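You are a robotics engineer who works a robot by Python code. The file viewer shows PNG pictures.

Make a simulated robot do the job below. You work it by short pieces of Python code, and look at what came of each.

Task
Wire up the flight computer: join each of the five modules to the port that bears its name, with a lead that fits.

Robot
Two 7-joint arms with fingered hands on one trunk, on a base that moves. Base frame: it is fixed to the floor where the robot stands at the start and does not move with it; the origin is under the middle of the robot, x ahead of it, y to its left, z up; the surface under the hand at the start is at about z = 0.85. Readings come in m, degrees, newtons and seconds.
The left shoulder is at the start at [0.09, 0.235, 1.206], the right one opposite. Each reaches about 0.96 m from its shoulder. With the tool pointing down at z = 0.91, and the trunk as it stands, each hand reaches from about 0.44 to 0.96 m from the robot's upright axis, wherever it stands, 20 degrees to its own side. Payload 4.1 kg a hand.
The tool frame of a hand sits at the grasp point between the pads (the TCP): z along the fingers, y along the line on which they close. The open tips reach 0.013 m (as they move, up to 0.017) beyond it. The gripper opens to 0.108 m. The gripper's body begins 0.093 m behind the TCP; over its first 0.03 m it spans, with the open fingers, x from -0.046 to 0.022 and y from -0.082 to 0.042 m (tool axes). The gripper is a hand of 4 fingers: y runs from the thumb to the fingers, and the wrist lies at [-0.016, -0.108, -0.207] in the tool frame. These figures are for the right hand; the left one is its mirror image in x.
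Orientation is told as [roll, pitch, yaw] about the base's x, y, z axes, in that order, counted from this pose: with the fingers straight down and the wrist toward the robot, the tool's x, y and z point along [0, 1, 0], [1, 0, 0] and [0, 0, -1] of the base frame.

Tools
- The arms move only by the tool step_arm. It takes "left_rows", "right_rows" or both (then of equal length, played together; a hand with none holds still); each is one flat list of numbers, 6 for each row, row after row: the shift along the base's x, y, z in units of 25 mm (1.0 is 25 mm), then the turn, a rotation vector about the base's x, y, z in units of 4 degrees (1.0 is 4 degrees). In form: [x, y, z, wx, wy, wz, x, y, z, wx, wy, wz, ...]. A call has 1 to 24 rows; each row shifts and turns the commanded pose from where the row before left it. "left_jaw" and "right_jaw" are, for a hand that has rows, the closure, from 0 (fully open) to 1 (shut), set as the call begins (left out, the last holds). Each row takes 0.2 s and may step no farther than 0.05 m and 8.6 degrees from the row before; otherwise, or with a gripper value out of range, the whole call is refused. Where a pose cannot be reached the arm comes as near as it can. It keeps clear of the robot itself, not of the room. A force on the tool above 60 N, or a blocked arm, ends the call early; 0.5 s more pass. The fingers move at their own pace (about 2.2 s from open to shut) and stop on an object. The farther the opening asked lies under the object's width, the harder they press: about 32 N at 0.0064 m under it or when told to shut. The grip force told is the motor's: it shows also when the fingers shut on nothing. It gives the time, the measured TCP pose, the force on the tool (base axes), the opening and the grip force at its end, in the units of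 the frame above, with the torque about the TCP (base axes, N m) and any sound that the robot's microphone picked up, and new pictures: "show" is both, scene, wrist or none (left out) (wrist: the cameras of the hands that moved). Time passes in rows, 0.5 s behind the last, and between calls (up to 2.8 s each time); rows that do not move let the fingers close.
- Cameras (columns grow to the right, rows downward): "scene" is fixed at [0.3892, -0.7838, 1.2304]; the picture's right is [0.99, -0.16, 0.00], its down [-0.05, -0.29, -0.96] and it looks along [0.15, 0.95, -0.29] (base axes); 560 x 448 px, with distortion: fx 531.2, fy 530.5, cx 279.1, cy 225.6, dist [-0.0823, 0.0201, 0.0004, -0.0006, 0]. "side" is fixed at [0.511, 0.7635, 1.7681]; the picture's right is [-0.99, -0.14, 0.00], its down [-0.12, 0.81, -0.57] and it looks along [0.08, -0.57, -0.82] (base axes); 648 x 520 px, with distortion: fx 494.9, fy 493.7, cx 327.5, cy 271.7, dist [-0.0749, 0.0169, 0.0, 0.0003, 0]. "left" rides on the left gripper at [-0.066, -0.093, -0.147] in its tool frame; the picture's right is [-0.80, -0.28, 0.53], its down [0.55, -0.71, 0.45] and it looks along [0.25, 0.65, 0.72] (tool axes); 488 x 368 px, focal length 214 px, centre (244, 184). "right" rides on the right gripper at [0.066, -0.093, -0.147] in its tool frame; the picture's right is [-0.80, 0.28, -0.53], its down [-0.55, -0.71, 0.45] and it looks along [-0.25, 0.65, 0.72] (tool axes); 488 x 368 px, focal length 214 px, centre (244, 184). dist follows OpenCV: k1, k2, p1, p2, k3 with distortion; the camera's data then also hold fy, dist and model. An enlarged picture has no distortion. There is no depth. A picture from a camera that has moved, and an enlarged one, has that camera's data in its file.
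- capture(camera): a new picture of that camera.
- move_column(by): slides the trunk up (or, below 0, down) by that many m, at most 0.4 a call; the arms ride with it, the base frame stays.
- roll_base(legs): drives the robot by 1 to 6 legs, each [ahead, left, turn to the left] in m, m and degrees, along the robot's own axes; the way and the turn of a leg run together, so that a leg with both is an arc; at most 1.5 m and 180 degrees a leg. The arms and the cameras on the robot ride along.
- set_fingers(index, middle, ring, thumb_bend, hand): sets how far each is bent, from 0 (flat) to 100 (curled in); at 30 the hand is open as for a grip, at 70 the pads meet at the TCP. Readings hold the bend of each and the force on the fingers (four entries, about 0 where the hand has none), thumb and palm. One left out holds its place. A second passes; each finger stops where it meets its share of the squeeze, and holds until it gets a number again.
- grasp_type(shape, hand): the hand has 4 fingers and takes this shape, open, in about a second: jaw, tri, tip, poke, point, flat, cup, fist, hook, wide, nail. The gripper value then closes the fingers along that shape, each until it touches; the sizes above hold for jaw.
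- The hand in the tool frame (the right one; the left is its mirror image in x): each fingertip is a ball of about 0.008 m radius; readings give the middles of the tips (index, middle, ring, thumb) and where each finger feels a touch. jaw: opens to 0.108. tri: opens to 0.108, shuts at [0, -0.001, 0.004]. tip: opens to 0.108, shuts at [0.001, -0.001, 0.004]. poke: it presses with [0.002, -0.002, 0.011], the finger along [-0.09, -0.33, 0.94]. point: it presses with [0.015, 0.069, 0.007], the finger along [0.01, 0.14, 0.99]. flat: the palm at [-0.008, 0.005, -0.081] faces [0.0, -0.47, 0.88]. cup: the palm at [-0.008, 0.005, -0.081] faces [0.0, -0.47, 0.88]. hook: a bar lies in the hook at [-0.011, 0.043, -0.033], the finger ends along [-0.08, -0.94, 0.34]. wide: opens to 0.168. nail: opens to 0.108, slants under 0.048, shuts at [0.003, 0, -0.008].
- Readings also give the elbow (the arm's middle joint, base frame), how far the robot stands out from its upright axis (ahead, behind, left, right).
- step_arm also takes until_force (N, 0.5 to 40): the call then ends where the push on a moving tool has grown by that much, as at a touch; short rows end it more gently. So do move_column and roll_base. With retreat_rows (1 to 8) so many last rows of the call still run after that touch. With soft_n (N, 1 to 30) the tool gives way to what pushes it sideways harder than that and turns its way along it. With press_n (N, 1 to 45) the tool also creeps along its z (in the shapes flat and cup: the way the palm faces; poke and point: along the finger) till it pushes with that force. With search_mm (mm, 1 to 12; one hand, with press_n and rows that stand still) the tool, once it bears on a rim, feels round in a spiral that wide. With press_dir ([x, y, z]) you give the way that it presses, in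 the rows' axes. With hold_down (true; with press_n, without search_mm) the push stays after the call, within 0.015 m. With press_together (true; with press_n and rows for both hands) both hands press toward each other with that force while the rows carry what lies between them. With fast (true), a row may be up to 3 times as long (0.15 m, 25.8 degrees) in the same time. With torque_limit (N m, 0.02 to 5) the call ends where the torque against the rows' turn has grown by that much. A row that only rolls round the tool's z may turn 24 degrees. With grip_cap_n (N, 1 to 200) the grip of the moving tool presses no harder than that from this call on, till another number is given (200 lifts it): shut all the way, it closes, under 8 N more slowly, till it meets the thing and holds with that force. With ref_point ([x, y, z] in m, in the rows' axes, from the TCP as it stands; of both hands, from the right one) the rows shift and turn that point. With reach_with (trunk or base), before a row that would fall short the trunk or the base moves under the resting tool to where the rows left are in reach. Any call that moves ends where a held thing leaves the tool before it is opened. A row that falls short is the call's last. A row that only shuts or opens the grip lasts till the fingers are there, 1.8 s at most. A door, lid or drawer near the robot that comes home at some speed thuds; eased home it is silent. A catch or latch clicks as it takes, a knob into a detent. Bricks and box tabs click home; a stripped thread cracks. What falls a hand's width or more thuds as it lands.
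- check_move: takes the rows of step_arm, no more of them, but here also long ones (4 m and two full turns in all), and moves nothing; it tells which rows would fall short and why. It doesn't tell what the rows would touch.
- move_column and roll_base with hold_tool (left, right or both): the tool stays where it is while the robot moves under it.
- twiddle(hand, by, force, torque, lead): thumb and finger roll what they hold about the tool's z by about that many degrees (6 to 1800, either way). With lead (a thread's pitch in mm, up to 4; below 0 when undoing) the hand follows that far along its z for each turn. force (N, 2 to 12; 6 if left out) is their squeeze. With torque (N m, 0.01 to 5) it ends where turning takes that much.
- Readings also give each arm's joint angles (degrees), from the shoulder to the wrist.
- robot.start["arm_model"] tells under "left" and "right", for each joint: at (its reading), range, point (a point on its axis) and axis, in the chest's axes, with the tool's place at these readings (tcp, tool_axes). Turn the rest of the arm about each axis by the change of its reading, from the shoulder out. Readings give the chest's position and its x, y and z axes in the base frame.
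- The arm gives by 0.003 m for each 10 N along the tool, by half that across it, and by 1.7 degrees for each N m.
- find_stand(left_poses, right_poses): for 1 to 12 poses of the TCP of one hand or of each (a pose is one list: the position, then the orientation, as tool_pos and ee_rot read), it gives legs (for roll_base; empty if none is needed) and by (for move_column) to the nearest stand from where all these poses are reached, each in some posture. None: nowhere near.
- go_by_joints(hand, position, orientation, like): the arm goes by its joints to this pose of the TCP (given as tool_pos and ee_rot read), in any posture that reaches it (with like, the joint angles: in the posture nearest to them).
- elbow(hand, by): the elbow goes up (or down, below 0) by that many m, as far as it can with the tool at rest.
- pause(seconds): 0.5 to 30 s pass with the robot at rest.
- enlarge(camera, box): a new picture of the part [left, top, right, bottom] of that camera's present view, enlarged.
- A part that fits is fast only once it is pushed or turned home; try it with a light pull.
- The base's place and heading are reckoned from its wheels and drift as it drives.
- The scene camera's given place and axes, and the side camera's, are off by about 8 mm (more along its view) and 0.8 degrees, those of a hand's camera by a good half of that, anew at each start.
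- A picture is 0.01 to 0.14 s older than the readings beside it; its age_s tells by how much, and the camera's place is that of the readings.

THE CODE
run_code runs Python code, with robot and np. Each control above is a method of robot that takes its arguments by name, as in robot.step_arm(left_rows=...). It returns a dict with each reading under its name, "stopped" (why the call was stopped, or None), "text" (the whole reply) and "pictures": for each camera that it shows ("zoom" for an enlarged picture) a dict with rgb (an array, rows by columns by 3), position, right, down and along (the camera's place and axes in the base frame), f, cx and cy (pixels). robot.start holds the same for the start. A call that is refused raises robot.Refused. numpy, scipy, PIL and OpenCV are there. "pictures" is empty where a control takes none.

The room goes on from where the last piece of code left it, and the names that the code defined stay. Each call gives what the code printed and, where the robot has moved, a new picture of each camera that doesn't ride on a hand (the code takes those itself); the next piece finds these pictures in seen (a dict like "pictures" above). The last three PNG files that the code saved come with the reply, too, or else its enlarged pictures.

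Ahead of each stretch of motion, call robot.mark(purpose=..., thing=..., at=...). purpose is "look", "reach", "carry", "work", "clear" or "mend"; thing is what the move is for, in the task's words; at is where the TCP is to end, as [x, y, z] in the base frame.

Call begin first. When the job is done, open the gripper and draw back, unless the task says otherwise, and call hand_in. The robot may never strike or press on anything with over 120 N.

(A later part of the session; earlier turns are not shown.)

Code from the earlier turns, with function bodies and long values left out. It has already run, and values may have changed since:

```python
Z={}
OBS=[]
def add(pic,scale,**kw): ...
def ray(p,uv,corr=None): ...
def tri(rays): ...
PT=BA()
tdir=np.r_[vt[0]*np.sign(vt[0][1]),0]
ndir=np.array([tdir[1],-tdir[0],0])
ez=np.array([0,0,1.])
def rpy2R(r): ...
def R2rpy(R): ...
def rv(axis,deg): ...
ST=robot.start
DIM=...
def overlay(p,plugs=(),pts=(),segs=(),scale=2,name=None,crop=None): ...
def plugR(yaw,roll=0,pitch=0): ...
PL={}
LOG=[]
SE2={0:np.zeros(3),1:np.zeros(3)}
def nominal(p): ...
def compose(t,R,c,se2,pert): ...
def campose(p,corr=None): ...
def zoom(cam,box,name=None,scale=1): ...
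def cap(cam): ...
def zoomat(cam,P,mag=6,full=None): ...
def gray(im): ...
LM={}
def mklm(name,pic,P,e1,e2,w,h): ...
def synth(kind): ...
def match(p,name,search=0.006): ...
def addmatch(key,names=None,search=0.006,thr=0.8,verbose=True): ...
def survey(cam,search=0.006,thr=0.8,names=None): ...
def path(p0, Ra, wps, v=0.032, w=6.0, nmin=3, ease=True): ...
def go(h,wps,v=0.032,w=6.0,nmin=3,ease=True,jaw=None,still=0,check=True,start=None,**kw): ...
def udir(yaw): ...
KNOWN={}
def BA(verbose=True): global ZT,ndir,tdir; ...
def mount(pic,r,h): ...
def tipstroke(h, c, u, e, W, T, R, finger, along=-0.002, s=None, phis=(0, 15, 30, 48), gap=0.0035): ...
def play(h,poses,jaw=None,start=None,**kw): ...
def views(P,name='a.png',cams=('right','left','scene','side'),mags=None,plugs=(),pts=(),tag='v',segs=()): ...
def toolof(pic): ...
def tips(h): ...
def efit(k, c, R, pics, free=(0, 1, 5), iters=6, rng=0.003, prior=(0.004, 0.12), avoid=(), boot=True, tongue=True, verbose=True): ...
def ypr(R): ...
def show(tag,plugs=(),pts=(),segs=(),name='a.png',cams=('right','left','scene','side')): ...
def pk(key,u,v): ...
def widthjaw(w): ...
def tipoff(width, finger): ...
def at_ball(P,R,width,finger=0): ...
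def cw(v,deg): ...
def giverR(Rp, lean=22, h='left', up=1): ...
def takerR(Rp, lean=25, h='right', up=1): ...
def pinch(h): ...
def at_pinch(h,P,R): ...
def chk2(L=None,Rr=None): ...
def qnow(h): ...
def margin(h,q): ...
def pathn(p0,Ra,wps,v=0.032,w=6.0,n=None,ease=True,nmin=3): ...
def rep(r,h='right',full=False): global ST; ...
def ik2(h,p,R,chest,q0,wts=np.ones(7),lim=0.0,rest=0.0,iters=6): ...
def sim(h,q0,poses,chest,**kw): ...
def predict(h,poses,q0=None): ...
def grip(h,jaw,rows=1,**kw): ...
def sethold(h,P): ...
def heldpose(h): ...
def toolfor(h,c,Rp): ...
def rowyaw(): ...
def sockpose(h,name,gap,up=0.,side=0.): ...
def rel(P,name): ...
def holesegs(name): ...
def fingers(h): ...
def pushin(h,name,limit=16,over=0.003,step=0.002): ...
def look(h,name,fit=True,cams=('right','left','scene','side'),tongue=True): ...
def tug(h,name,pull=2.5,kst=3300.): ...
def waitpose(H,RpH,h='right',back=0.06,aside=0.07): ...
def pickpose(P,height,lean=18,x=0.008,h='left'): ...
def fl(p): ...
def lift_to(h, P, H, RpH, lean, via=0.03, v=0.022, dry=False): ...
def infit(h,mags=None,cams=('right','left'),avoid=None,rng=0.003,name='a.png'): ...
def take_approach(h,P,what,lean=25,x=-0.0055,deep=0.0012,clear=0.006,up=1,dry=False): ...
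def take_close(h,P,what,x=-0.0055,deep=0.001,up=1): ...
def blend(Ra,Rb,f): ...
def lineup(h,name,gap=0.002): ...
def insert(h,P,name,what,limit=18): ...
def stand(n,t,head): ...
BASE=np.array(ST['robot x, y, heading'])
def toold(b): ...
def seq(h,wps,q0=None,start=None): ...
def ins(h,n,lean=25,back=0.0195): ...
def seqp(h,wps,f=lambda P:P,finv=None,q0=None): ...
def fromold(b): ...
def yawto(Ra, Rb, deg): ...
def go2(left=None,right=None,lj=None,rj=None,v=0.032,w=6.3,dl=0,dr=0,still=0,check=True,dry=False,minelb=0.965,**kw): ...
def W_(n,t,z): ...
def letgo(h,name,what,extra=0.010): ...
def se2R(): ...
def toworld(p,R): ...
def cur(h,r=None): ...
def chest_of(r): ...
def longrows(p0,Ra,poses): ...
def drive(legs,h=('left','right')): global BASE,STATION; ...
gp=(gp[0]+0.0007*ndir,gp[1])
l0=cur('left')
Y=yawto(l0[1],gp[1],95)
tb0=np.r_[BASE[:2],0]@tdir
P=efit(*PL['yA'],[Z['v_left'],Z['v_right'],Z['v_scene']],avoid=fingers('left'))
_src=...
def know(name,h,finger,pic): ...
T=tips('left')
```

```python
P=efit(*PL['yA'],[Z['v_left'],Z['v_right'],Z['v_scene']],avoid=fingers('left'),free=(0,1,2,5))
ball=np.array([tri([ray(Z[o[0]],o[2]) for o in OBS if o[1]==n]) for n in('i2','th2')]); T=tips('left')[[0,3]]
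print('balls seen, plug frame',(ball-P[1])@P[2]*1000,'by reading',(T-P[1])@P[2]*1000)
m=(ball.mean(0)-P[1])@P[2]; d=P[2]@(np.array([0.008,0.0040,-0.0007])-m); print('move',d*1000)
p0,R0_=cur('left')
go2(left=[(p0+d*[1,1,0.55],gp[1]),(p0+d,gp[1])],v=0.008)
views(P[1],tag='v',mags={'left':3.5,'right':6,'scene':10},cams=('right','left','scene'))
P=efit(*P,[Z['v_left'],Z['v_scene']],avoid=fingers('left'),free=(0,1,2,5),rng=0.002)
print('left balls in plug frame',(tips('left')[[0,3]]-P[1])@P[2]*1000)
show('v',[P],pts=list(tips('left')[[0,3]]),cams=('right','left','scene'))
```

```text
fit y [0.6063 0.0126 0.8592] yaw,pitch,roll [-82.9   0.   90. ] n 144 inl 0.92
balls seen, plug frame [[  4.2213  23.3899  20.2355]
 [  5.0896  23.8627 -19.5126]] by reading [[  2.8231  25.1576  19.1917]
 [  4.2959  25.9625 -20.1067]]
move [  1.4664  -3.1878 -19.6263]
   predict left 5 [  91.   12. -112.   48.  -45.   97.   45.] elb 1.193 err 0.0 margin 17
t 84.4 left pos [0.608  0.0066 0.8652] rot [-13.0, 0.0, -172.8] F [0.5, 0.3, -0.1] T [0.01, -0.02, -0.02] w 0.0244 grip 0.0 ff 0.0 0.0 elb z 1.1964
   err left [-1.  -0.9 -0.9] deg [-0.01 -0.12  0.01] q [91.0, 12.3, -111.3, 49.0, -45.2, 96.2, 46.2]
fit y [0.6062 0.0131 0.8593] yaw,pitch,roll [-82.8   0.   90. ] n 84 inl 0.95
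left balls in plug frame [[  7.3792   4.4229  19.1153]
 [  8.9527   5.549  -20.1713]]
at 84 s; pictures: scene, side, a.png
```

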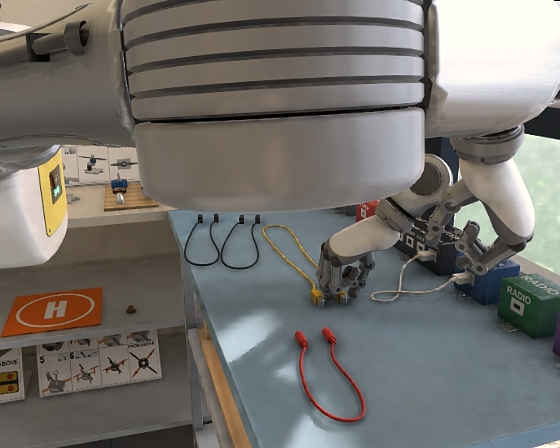

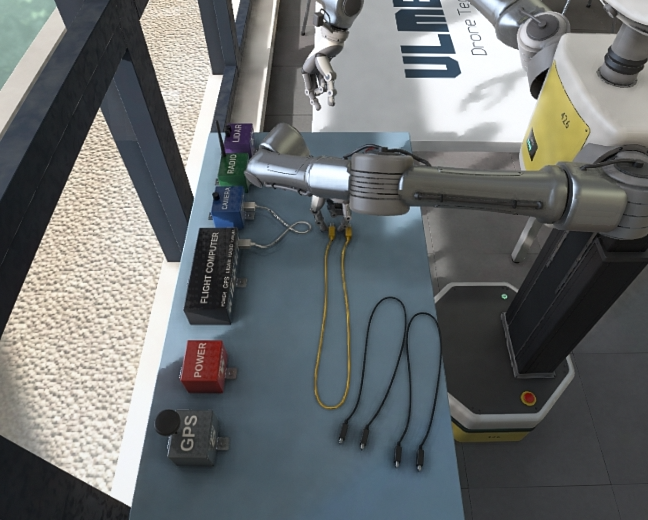

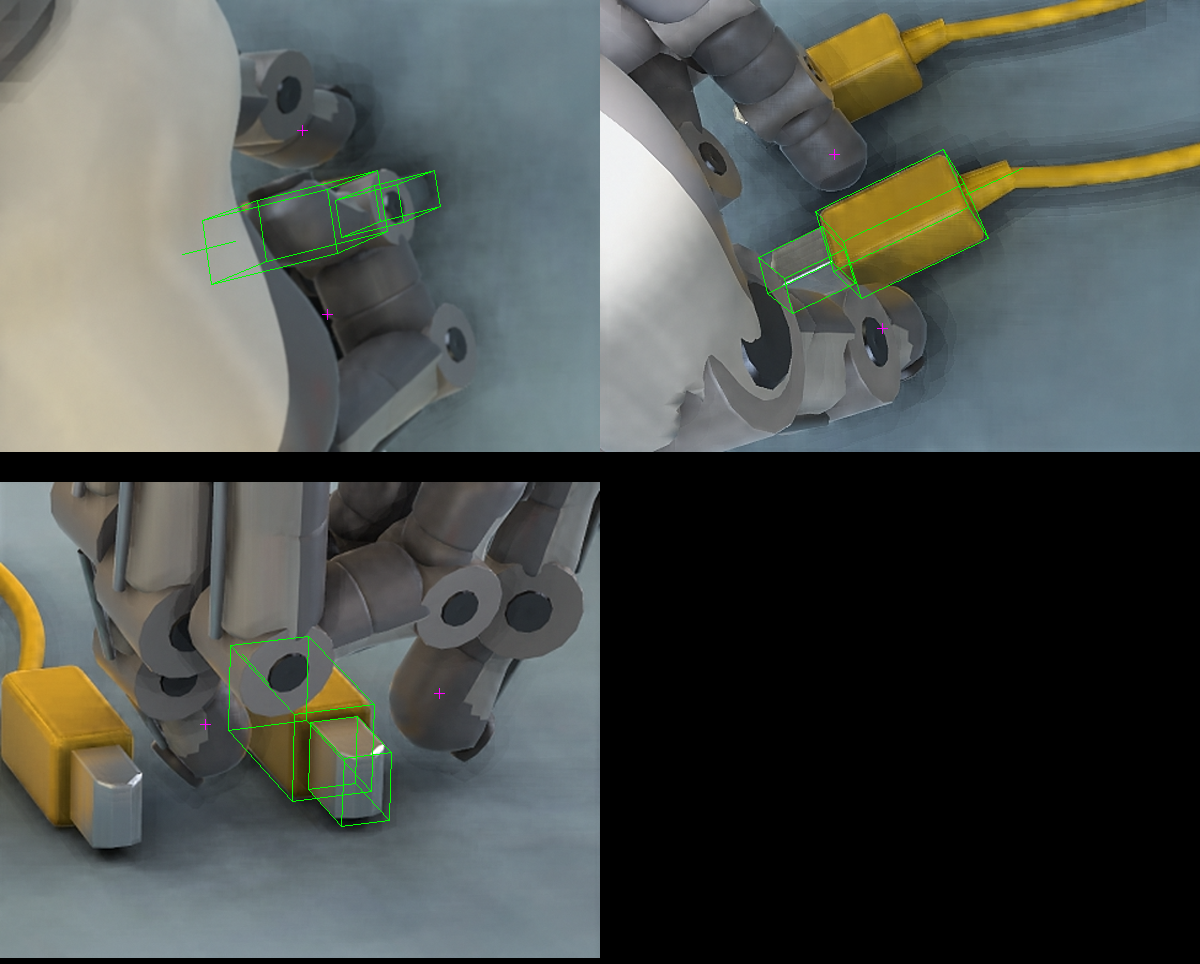

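```python
def yellow_turn(P,Hh,RpY):
    sethold('left',P); p,R=cur('left'); g=toolfor('left',Hh,RpY); Y2=yawto(R,g[1],-205); tb=np.r_[BASE[:2],0]@tdir
    return [(p+0.035*ez,rv(ez,-3)@R),(W_(0.64,tb+0.11,0.94),Y2(0.25)),(W_(0.67,tb+0.17,0.965),Y2(0.5)),(W_(0.675,tb+0.17,0.97),Y2(0.75)),g]
Hh=W_(0.67,tb0+0.13,0.965); RpY=plugR(72,62)
Lw=yellow_turn(P,Hh,RpY); wait=waitpose(Hh,RpY)
go2(Lw,[wait],v=dict(left=[0.014,0.03,0.03,0.03,0.03],right=0.025),w=7,dr=23,dry=True)
r=grip('left',1.0)
assert 0.006<r['left_width']<0.014 and r['left_finger_force']>10
robot.mark(purpose='carry',thing='yellow lead (LIDAR), first plug: lift it for the other hand',at=fl(Lw[-1][0]))
Lw=yellow_turn(P,Hh,RpY)
go2(Lw,[wait],v=dict(left=[0.014,0.03,0.03,0.03,0.03],right=0.025),w=7,dr=23)
PH=infit('left')
```

```text
held left [-6.5 -0.4  9.5] [90.5 13.  89.8]
   predict left 37 [  80.   73.  -89.  118. -162.   22.  -87.] elb 1.199 err 0.0 margin 1
   predict right 37 [ 74.  38. -66.  68. -71.  78. -94.] elb 1.156 err 0.0 margin 37
t 85.9 left pos [0.6079 0.0068 0.8653] rot [-13.0, 0.1, -172.8] F [0.1, 0.1, 0.4] T [-0.02, -0.02, -0.01] w 0.0086 grip 31.8 ff 29.3 29.3 elb z 1.1964
    left_mean force : [-0.06, -0.02, 0.12]
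    left_touch : [[-0.0017, 0.0077, 0.0038], None, None, [-0.0012, -0.0074, 0.0029]]
    right_mean force : [-0.31, -0.13, 0.01]
held left [-6.4 -0.4  9.7] [90.5 13.  89.7]
   predict left 37 [  80.   73.  -89.  118. -162.   22.  -87.] elb 1.199 err 0.0 margin 1
   predict right 37 [ 74.  38. -66.  68. -71.  78. -94.] elb 1.155 err 0.0 margin 37
t 90.2 left pos [0.6498 0.1953 0.9641] rot [-13.1, -14.6, 77.1] F [0.3, -0.5, -1.6] T [0.04, 0.01, 0.0] w 0.0085 grip 32.2 ff 29.3 29.2 elb z 1.383
t 90.2 right pos [ 0.6671 -0.2474  1.0295] rot [25.4, 35.2, -24.7] F [0.4, -0.1, -0.1] T [0.0, 0.0, -0.01] w 0.028 grip 0.1 ff 0.0 0.1 elb z 1.2394
    left_touch : [[-0.0011, 0.0072, 0.004], None, None, [-0.0018, -0.0071, 0.0034]]
t 95.1 left pos [0.6548 0.1655 0.97  ] rot [-12.9, -27.7, -17.9] F [-0.2, 1.0, 0.4] T [0.01, 0.02, -0.02] w 0.0086 grip 31.3 ff 29.2 29.3 elb z 1.2621
t 95.1 right pos [0.6737 0.0413 0.9909] rot [24.6, 62.2, -18.1] F [-0.5, 1.2, 0.1] T [0.01, 0.01, 0.0] w 0.028 grip 0.1 ff 0.1 0.0 elb z 1.1531
    left_touch : [[-0.0011, 0.007, 0.0037], None, None, [-0.0009, -0.0068, 0.0025]]
   err left [ 2.1  0.6 -0.4] deg [-0.05  0.24  0.06] q [79.3, 72.7, -88.0, 118.6, -162.0, 22.7, -87.5]
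   err right [ 0.5 -1.  -1.9] deg [-0.16  0.11 -0.03] q [72.9, 38.8, -65.3, 68.9, -71.5, 78.0, -94.0]
fit y [0.6564 0.1519 0.9648] yaw,pitch,roll [70.3  1.6 66.6] n 64 inl 0.91
left balls in plug frame [[6.7, 5.3, 10.6], [7.0, 5.0, -12.4]]
held left [-7.1 -0.6  9.5] [88.  13.7 94.7]
at 95 s; pictures: scene, side, a.png
```

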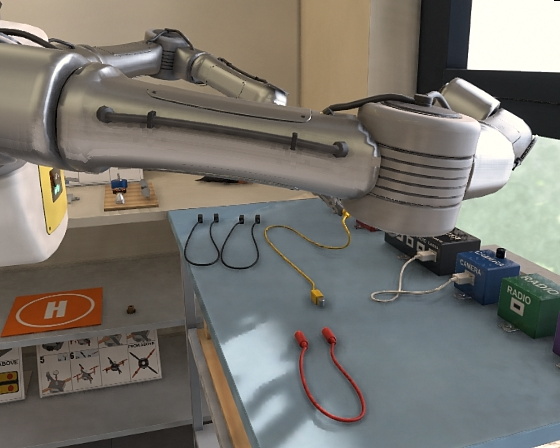

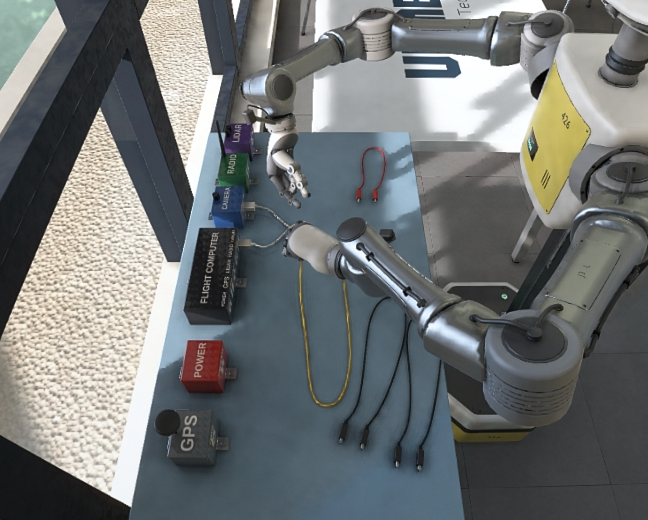

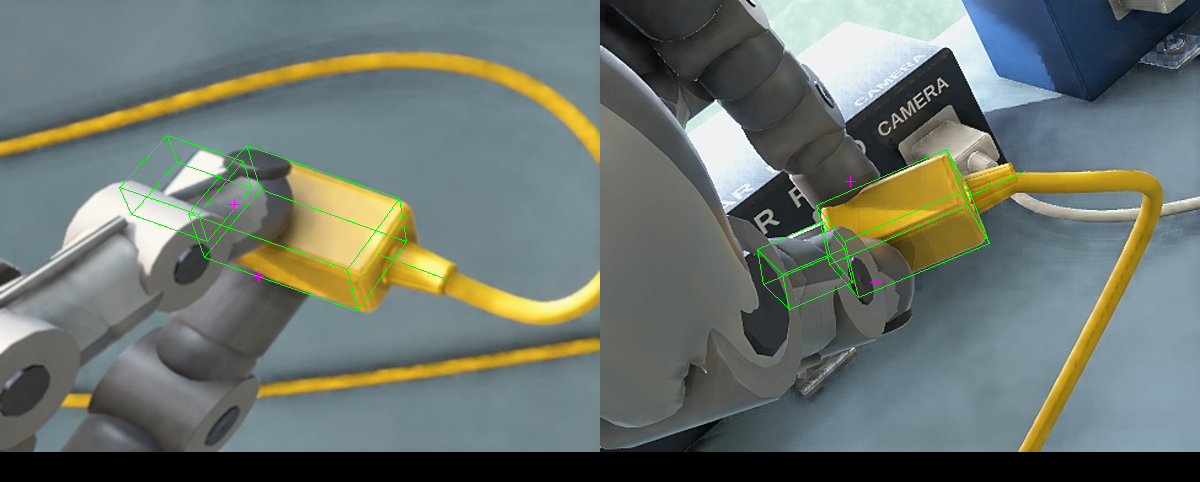

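```python
PH=take_approach('right',PH,'yellow lead (LIDAR), first plug',x=-0.006)
```

```text
predict right 8 [ 74.  25. -67.  58. -71.  74. -92.] elb 1.129 err 0.0 margin 37
t 97.2 right pos [0.6562 0.147  0.9658] rot [29.5, 66.6, -15.3] F [0.3, -0.3, -0.3] T [0.0, 0.05, -0.04] w 0.0266 grip 0.1 ff 0.0 0.0 elb z 1.1316
    left_touch : [[-0.0007, 0.0069, 0.0038], None, None, [-0.001, -0.007, 0.0036]]
   err right [ 0.7 -0.2 -0.5] deg [ 0.17 -0.04 -0.01] q [73.6, 25.4, -66.2, 59.0, -71.1, 73.4, -91.5]
fit y [0.6573 0.1513 0.9643] yaw,pitch,roll [70.5  2.5 66.9] n 55 inl 0.78
right balls in plug frame [[-4.4, -21.6, -2.2], [-6.8, 21.0, -1.2]] middle [-5.6 -0.3 -1.7]
at 97 s; pictures: scene, side, a.png
```

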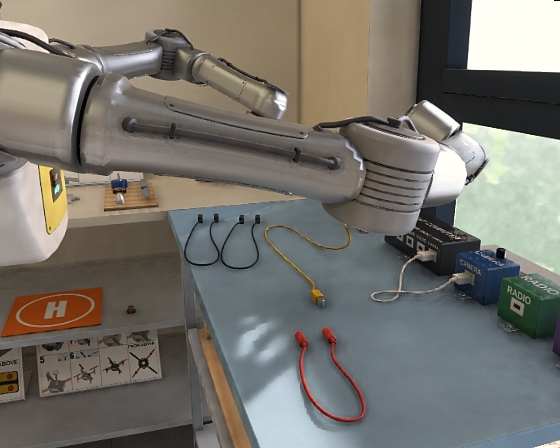

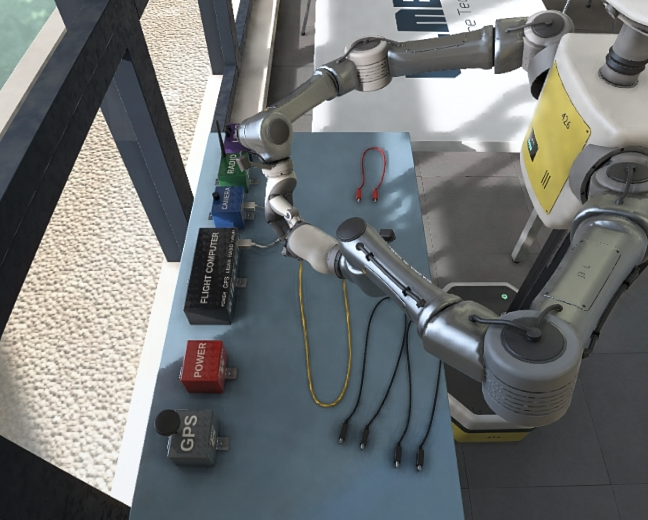

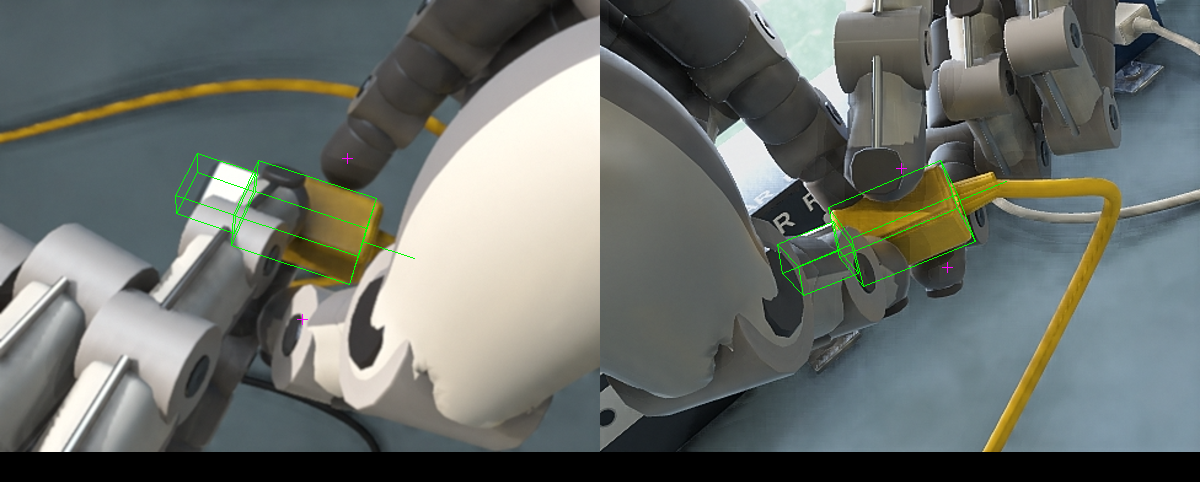

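```python
PH=(PH[0],PH[1]-0.002*PH[2][:,0],PH[2])
take_close('right',PH,'yellow lead (LIDAR), first plug',x=-0.0062)
pl,Rl=cur('left'); pr,Rr_=cur('right')
gp=pickpose(PL['yB'],0.0125,lean=13,h='left'); Y=yawto(Rl,gp[1],205)
Lw=[(pl-Rl[:,2]*0.035,Rl),(W_(0.64,tb0+0.22,1.03),Y(0.08))]
fin=sockpose('right','m_lid',0.007); mid=sockpose('right','m_lid',0.045,up=0.03,side=0.012)
Rw=[(W_(0.69,-0.16,0.975),blend(Rr_,fin[1],0.55)),mid,fin]
robot.mark(purpose='carry',thing='yellow lead, first plug, to the LIDAR module',at=fl(sockpose('right','m_lid',-0.014)[0]))
go2(Lw,Rw,v=dict(left=[0.018,0.03],right=[0.032,0.03,0.012]),dr=3)
survey('right',search=0.004,thr=0.88,names=[n for n in LM if n.startswith('t_')]); survey('left',search=0.004,thr=0.9); BA(1)
PI=look('right','m_lid',cams=('right','left','side'))
```

```text
t 98.9 right pos [0.6558 0.1442 0.9662] rot [29.4, 66.7, -15.3] F [-0.2, 0.0, 0.2] T [-0.05, -0.01, 0.0] w 0.0087 grip 32.6 ff 29.9 29.4 elb z 1.1288
    left_mean force : [-0.15, 0.18, 0.44]
    left_touch : [[-0.0009, 0.0062, 0.0039], None, None, [-0.0014, -0.0063, 0.0019]]
    right_mean force : [0.12, -0.22, -0.11]
    right_touch : [[0.001, 0.0105, 0.0052], None, None, [0.0011, -0.0059, 0.0021]]
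held right [5.  0.7 6.4] [ 90.7 -24.8   0.7]
t 100.4 left pos [0.6548 0.1655 0.9705] rot [-13.0, -27.7, -17.9] F [-0.2, -0.5, -0.3] T [0.0, 0.03, 0.02] w 0.0259 grip 0.2 ff 0.0 0.1 elb z 1.261
    left_mean force : [-0.05, -0.1, 0.3]
    right_mean force : [-0.21, -0.11, -0.17]
    right_touch : [[0.0013, 0.0101, 0.0045], None, None, [0.0012, -0.0063, 0.002]]
   predict left 24 [  84.   86.  -87.  128. -150.   35.  -88.] elb 1.266 err 0.0 margin 3
   predict right 24 [  84.   49.  -95.   80. -123.   86.  -25.] elb 1.128 err 0.0 margin 24
t 105.7 left pos [0.6101 0.2386 1.0291] rot [-12.8, -25.6, -1.6] F [-0.4, -0.5, 0.2] T [0.02, 0.0, 0.05] w 0.0259 grip 0.1 ff 0.0 0.0 elb z 1.2901
t 105.7 right pos [ 0.8191 -0.2522  0.8907] rot [24.8, -0.2, -82.1] F [-0.7, 0.1, -0.8] T [-0.02, -0.02, 0.0] w 0.0089 grip 31.5 ff 28.7 28.7 elb z 1.2276
    right_touch : [[0.0008, 0.0098, 0.0048], None, None, [0.0011, -0.0059, 0.0013]]
   err left [-1.6 -1.6  0.2] deg [ 0.11 -0.02 -0.06] q [76.7, 86.6, -78.1, 128.8, -147.5, 36.7, -92.5]
   err right [-1.2 -0.5  0.8] deg [ 0.09  0.   -0.22] q [83.5, 49.3, -94.3, 81.3, -123.6, 86.7, -24.5]
right survey t_lid:0.94
left survey fc_gps:0.98 fc_lid:0.97 fc_rad:0.97 m_gps:0.94 m_rad:0.96 t_gps:0.97 t_rad:0.97 t_lid:0.96 t_p1:0.93 t_p3:0.93 t_p5:0.94
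BA ZS [0.8534 0.8856 0.9156] sdz 0.0003 rms 0.38 row 8.49 fc_lid [0.7974 0.1842 0.8857]
fit y [ 0.8255 -0.2567  0.8865] yaw,pitch,roll [9.3 0.5 0.2] n 92 inl 1.00
tip rel m_lid n -9.2 t -0.1 z 1.1 mm yaw,pitch,roll [0.8 0.5 0.2]
at 106 s; pictures: scene, side, b.png, a.png
```

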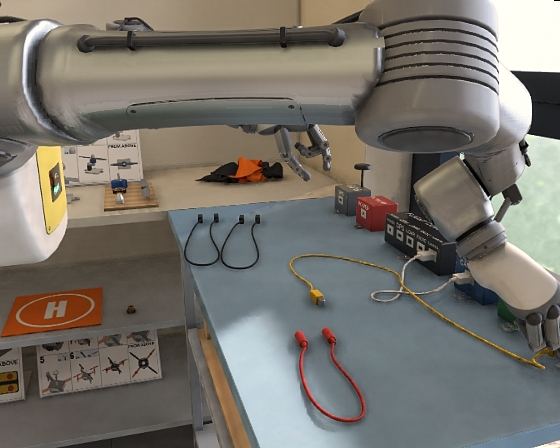

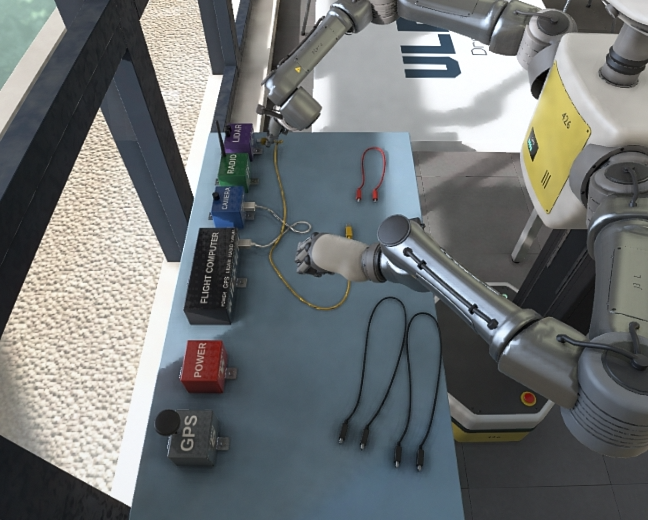

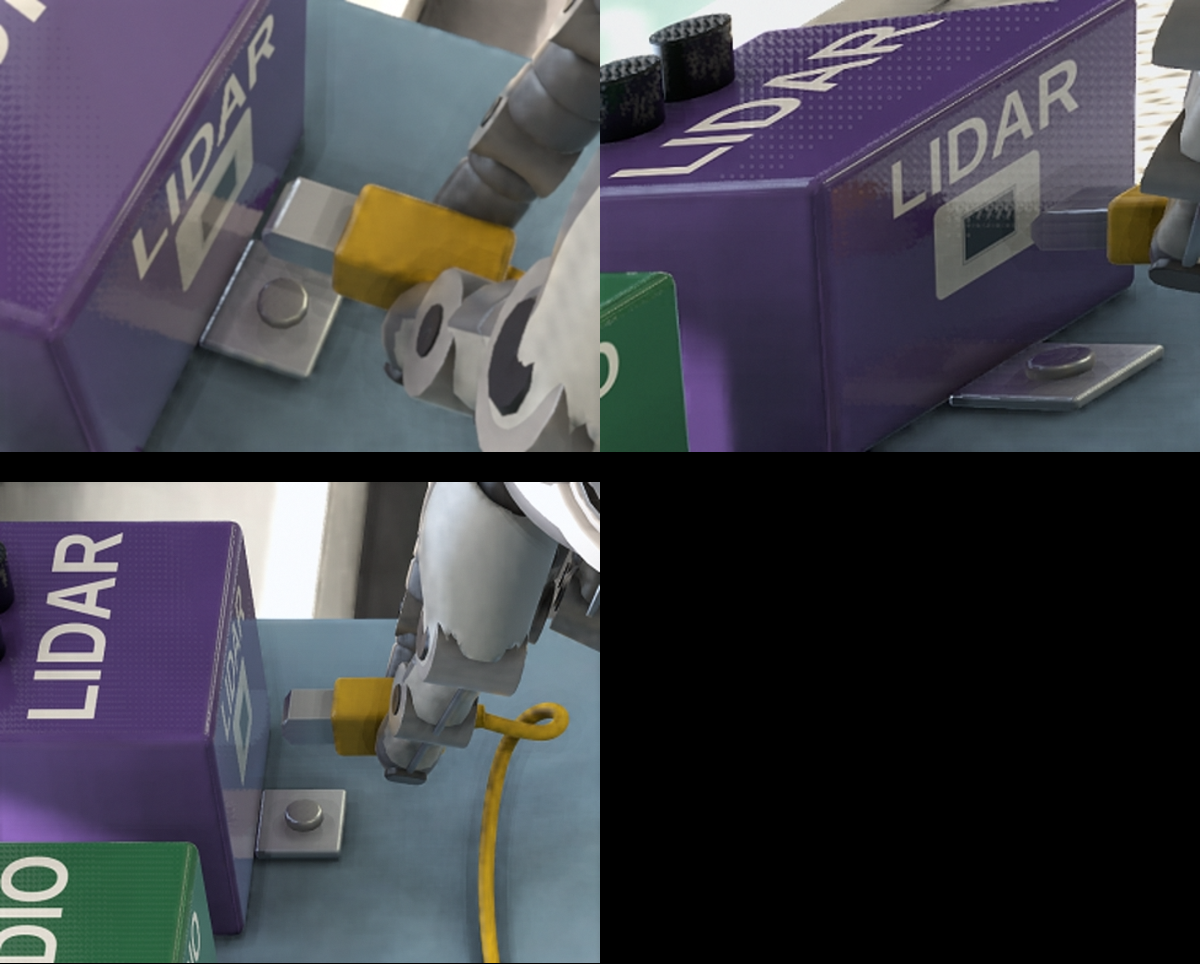

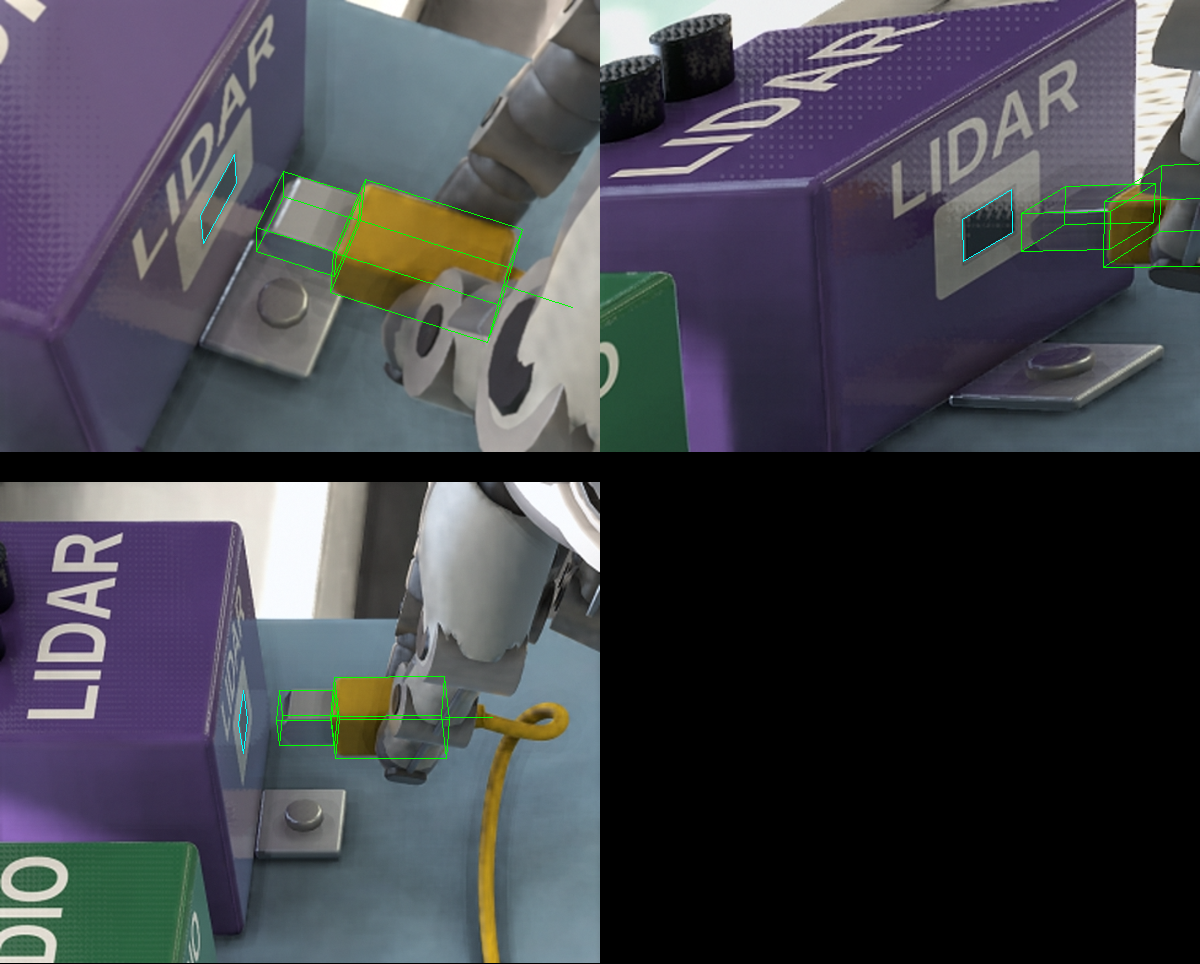

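```python
DIM['y']['l']=0.013
r=insert('right',PI,'m_lid','yellow lead, first plug, LIDAR module')
def snapped(n=3): return any('snap' in str(x.get('heard','')) or 'click' in str(x.get('heard','')) for x in LOG[-n:])
P=look('right','m_lid',cams=('right','left','side'),tongue=False)
if snapped(2):
    robot.mark(purpose='work',thing='yellow lead: light pull on the first plug',at=fl(cur('right')[0])); tug('right','m_lid',pull=3,kst=2650.)
```

```text
held right [4.4 0.8 6. ] [ 91.8 -24.3   1.3]
tip rel m_lid n -10.2 t -0.2 z 1.1 mm yaw,pitch,roll [0.8 0.5 0.2]
tip rel m_lid n -10.2 t -0.2 z 1.1 mm yaw,pitch,roll [0.8 0.5 0.2]
t 108.6 right pos [ 0.8434 -0.248   0.89  ] rot [24.0, -0.5, -83.1] F [-9.7, -1.9, -1.3] T [0.01, 0.03, -0.02] w 0.0094 grip 31.3 ff 28.6 28.3 elb z 1.222
    right_touch : [[0.0009, 0.0087, 0.0036], None, None, [0.0007, -0.0069, 0.0022]]
    heard : snap
   force n,t,z [-9.9 -0.4 -1.3]
tip rel m_lid n 13.4 t -0.7 z 1.2 mm yaw,pitch,roll [-0.1 -0.2 -0.1]
fit y [ 0.8485 -0.2535  0.886 ] yaw,pitch,roll [ 8.9 -2.4  0.3] n 67 inl 0.90
tip rel m_lid n 12.9 t -0.5 z -0.8 mm yaw,pitch,roll [ 0.5 -2.4  0.3]
t 109.9 right pos [ 0.8423 -0.2489  0.8897] rot [24.3, -0.4, -82.9] F [1.0, -0.8, -0.4] T [-0.01, -0.01, -0.02] w 0.0094 grip 32.3 ff 28.9 28.1 elb z 1.2226
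    left_mean force : [0.3, 0.27, -0.02]
    right_mean force : [0.78, -0.55, -0.22]
    right_touch : [[0.0007, 0.0089, 0.0041], None, None, [0.0009, -0.0073, 0.0023]]
   pulled back 4.9 mm; mean force n,t,z [ 0.7 -0.7 -0.2]
tip rel m_lid n 12.5 t -0.5 z 1.7 mm yaw,pitch,roll [-0.1 -0.  -0.1]
at 110 s; pictures: scene, side, b.png, a.png
```

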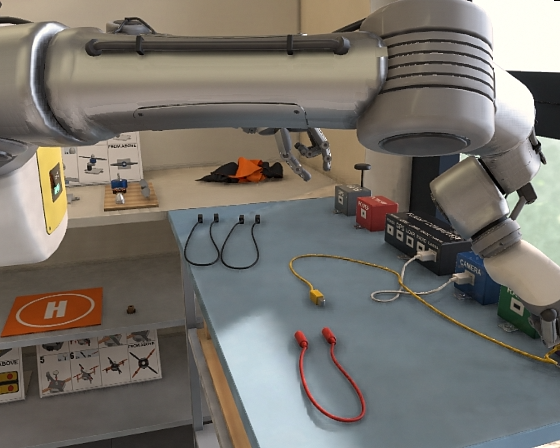

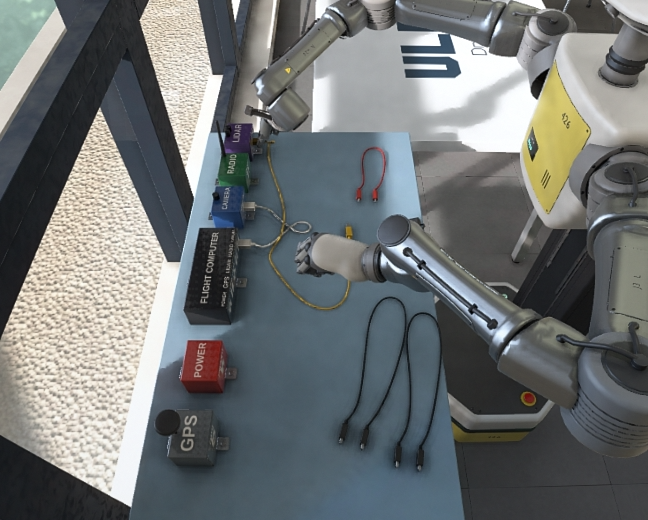

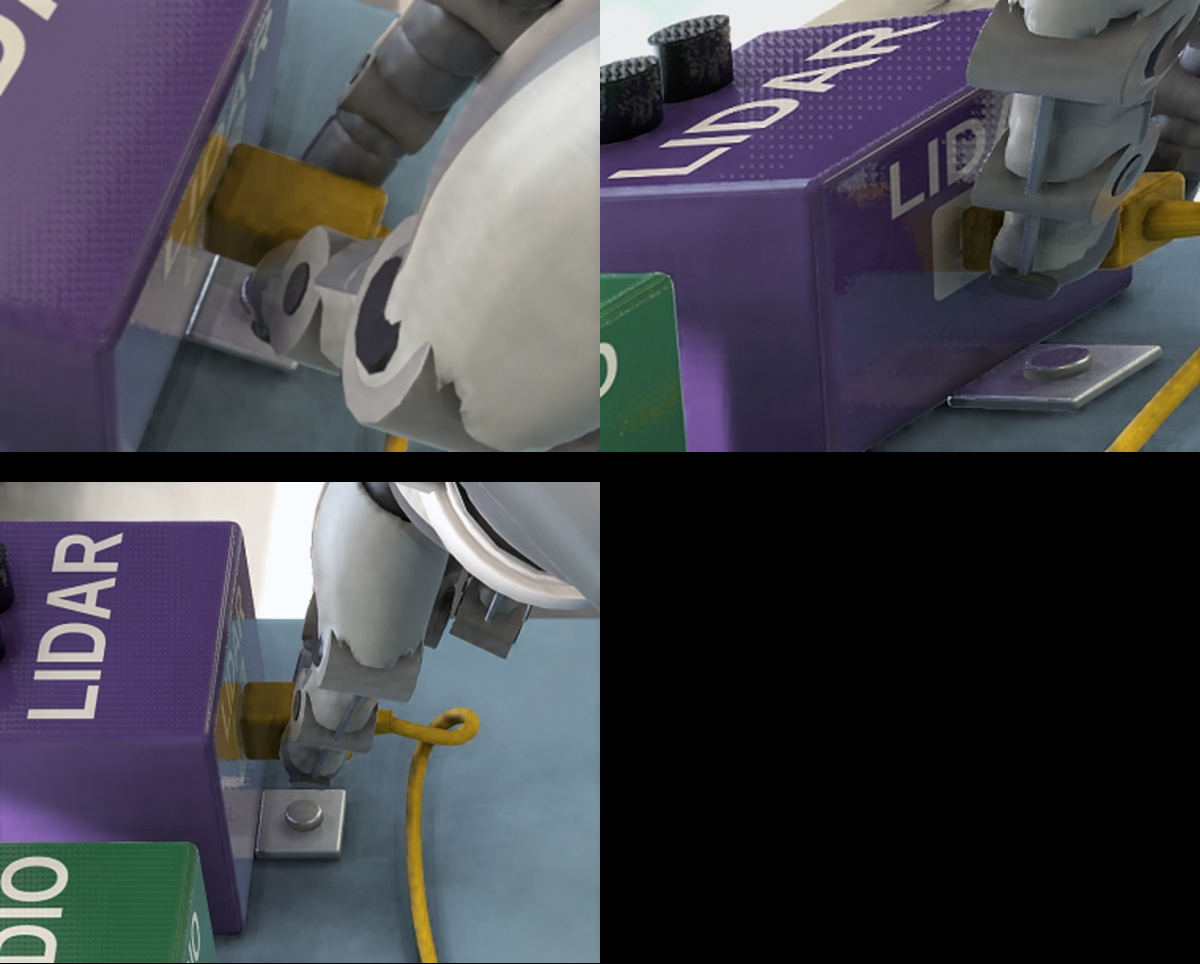

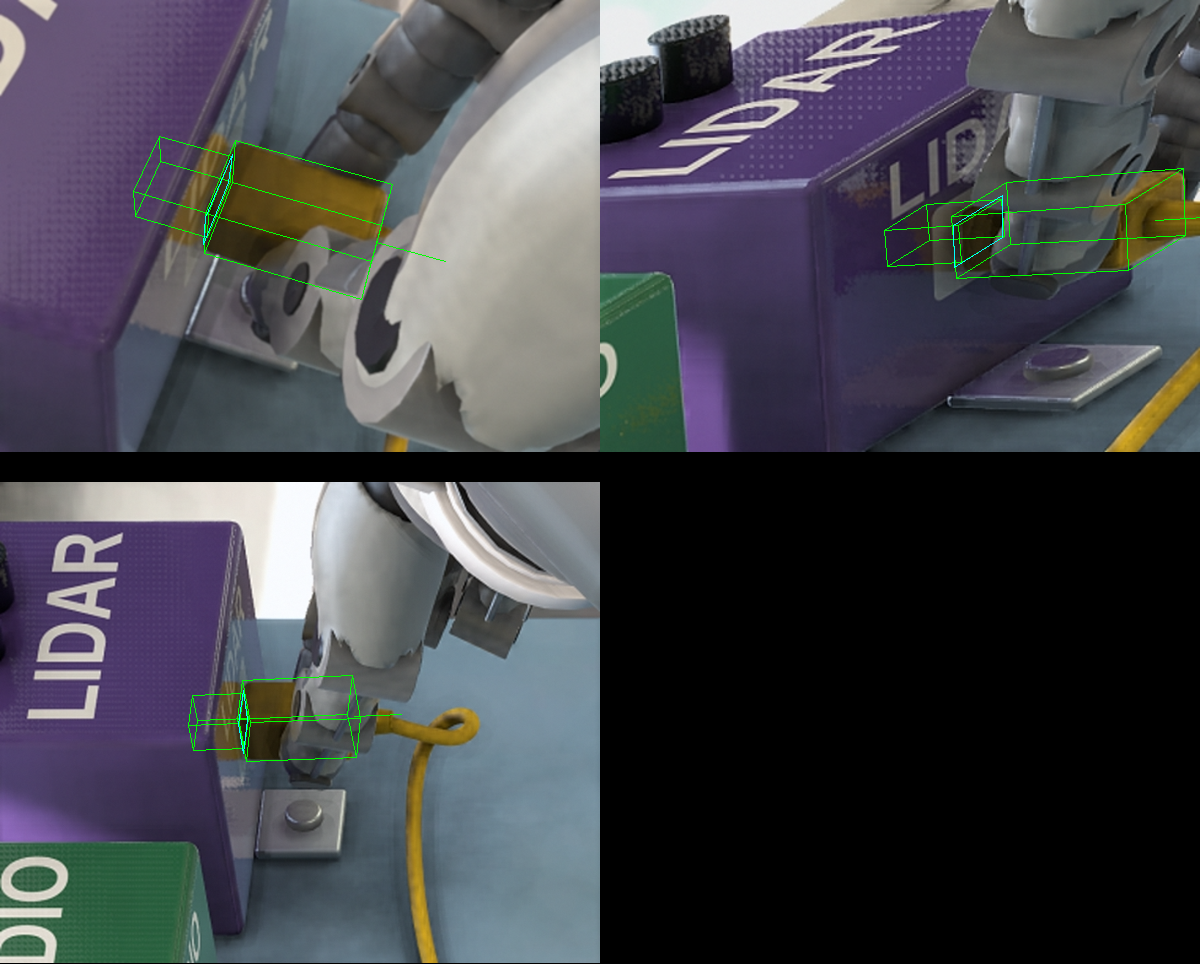

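```python
def tug(h,name,extra=0.0016):
    F=np.array(ST[h+'_contact_force'])@ndir; d=max(0,-F)/2650+extra; v=se2R().T@ndir
    r=rep(robot.step_arm(**{h+'_rows':list(-v*d/2/0.025)+[0,0,0]+list(-v*d/2/0.025)+[0,0,0]+[0.]*12}),h)
    F=np.array(r[h+'_mean force']); print('   pulled back %.1f mm; mean force n,t,z'%(d*1000),np.round([F@ndir,F@tdir,F[2]],1)); rel(heldpose(h),name); return F@ndir
tug('right','m_lid',0.0008)
views(PL['yB'][1],tag='v',mags={'scene':10,'left':5,'side':12},cams=('scene','left','side'))
PL['yB']=efit(*PL['yB'],[Z['v_scene'],Z['v_left'],Z['v_side']],free=(0,1,2,5),rng=0.005)
show('v',[PL['yB']],cams=('scene','left','side'))
gp=pickpose(PL['yB'],0.0122,lean=13,h='right'); Hh=W_(0.66,tb0+0.10,0.965); RpY=plugR(-106,24)
g=at_pinch('right',Hh+RpY[:,0]*0.008,giverR(RpY,13,'right')); t=at_pinch('left',Hh-RpY[:,0]*0.006,takerR(RpY,25,'left')); w=waitpose(Hh,RpY,'left',0.06,0.04)
print(R2rpy(gp[1]),R2rpy(g[1]),R2rpy(t[1]))
fin=ins('left','fc_lid',25,0.04); Y=yawto(t[1],fin[1],114)
Ls=[('wait',w),('take',t),('a',(W_(0.68,0.07,0.98),rpy2R([-25,0,15]))),('b',(W_(0.72,0.08,0.95),rpy2R([-25,8,60]))),('fin',fin),('in',ins('left','fc_lid'))]
seqp('left',Ls); pr,Rr_=cur('right')
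park=(W_(0.60,tb0-0.22,1.03),rpy2R([20,40,-15]))
Rs=[('up',(pr-Rr_[:,2]*0.04,Rr_)),('pre',(gp[0]+0.05*ez,gp[1])),('pick',gp),('give',g),('park',park)]; seqp('right',Rs)
l0=cur('left'); print(chk2([l0,l0,l0,l0,w,t,t]+[p for _,p in Ls[2:]],[p for _,p in Rs[:4]]+[g,g]+[park]*5))
```

```text
t 111.2 right pos [ 0.8419 -0.2488  0.8893] rot [24.3, -0.4, -82.9] F [5.8, -0.2, -0.3] T [0.01, -0.01, -0.04] w 0.0094 grip 31.6 ff 29.1 27.8 elb z 1.2226
    left_mean force : [-0.07, -0.04, -0.04]
    right_mean force : [5.32, -0.53, -0.41]
    right_touch : [[0.001, 0.009, 0.0031], None, None, [0.0011, -0.007, 0.0022]]
   pulled back 0.8 mm; mean force n,t,z [ 5.2 -1.3 -0.4]
tip rel m_lid n 11.9 t -0.6 z -0.2 mm yaw,pitch,roll [-0.1  0.  -0.2]
no view left
fit y [0.5662 0.0087 0.8589] yaw,pitch,roll [-78.6  -0.   90. ] n 149 inl 0.91
[13.      0.     11.4394] [ 13.  66. -16.] [-25. -24. -16.]
    l wait: q[99, 76, -114, 107, -126, -6, -108] e0/0 elb [0.359 0.448 1.336] min 1.29
    l take: q[69, 70, -79, 108, -127, 11, -119] e0/0 elb [0.381 0.456 1.213] min 1.21
    l a: q[72, 67, -70, 108, -119, 50, -98] e0/0 elb [0.397 0.442 1.222] min 1.21
    l b: q[73, 54, -68, 102, -129, 82, -54] e0/0 elb [0.452 0.379 1.194] min 1.19
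    l fin: q[76, 30, -73, 73, -138, 104, -28] e0/0 elb [0.51  0.238 1.148] min 1.15
    l in: q[77, 29, -73, 68, -138, 102, -31] e0/0 elb [0.512 0.226 1.15 ] min 1.15
    r up: q[86, 50, -93, 80, -121, 89, -27] e0/0 elb [ 0.483 -0.487  1.246] min 1.23
    r pre: q[96, 43, -98, 121, -133, 62, -63] e0/0 elb [ 0.5   -0.428  1.295] min 1.25
    r pick: q[91, 40, -100, 119, -140, 62, -60] e0/0 elb [ 0.509 -0.421  1.254] min 1.25
    r give: q[85, 24, -88, 49, -51, 80, -111] e0/0 elb [ 0.525 -0.332  1.189] min 1.19
    r park: q[85, 77, -87, 99, -69, 65, -109] e0/0 elb [ 0.363 -0.617  1.294] min 1.19
every row is in reach
at 111 s; pictures: scene, side, a.png
```

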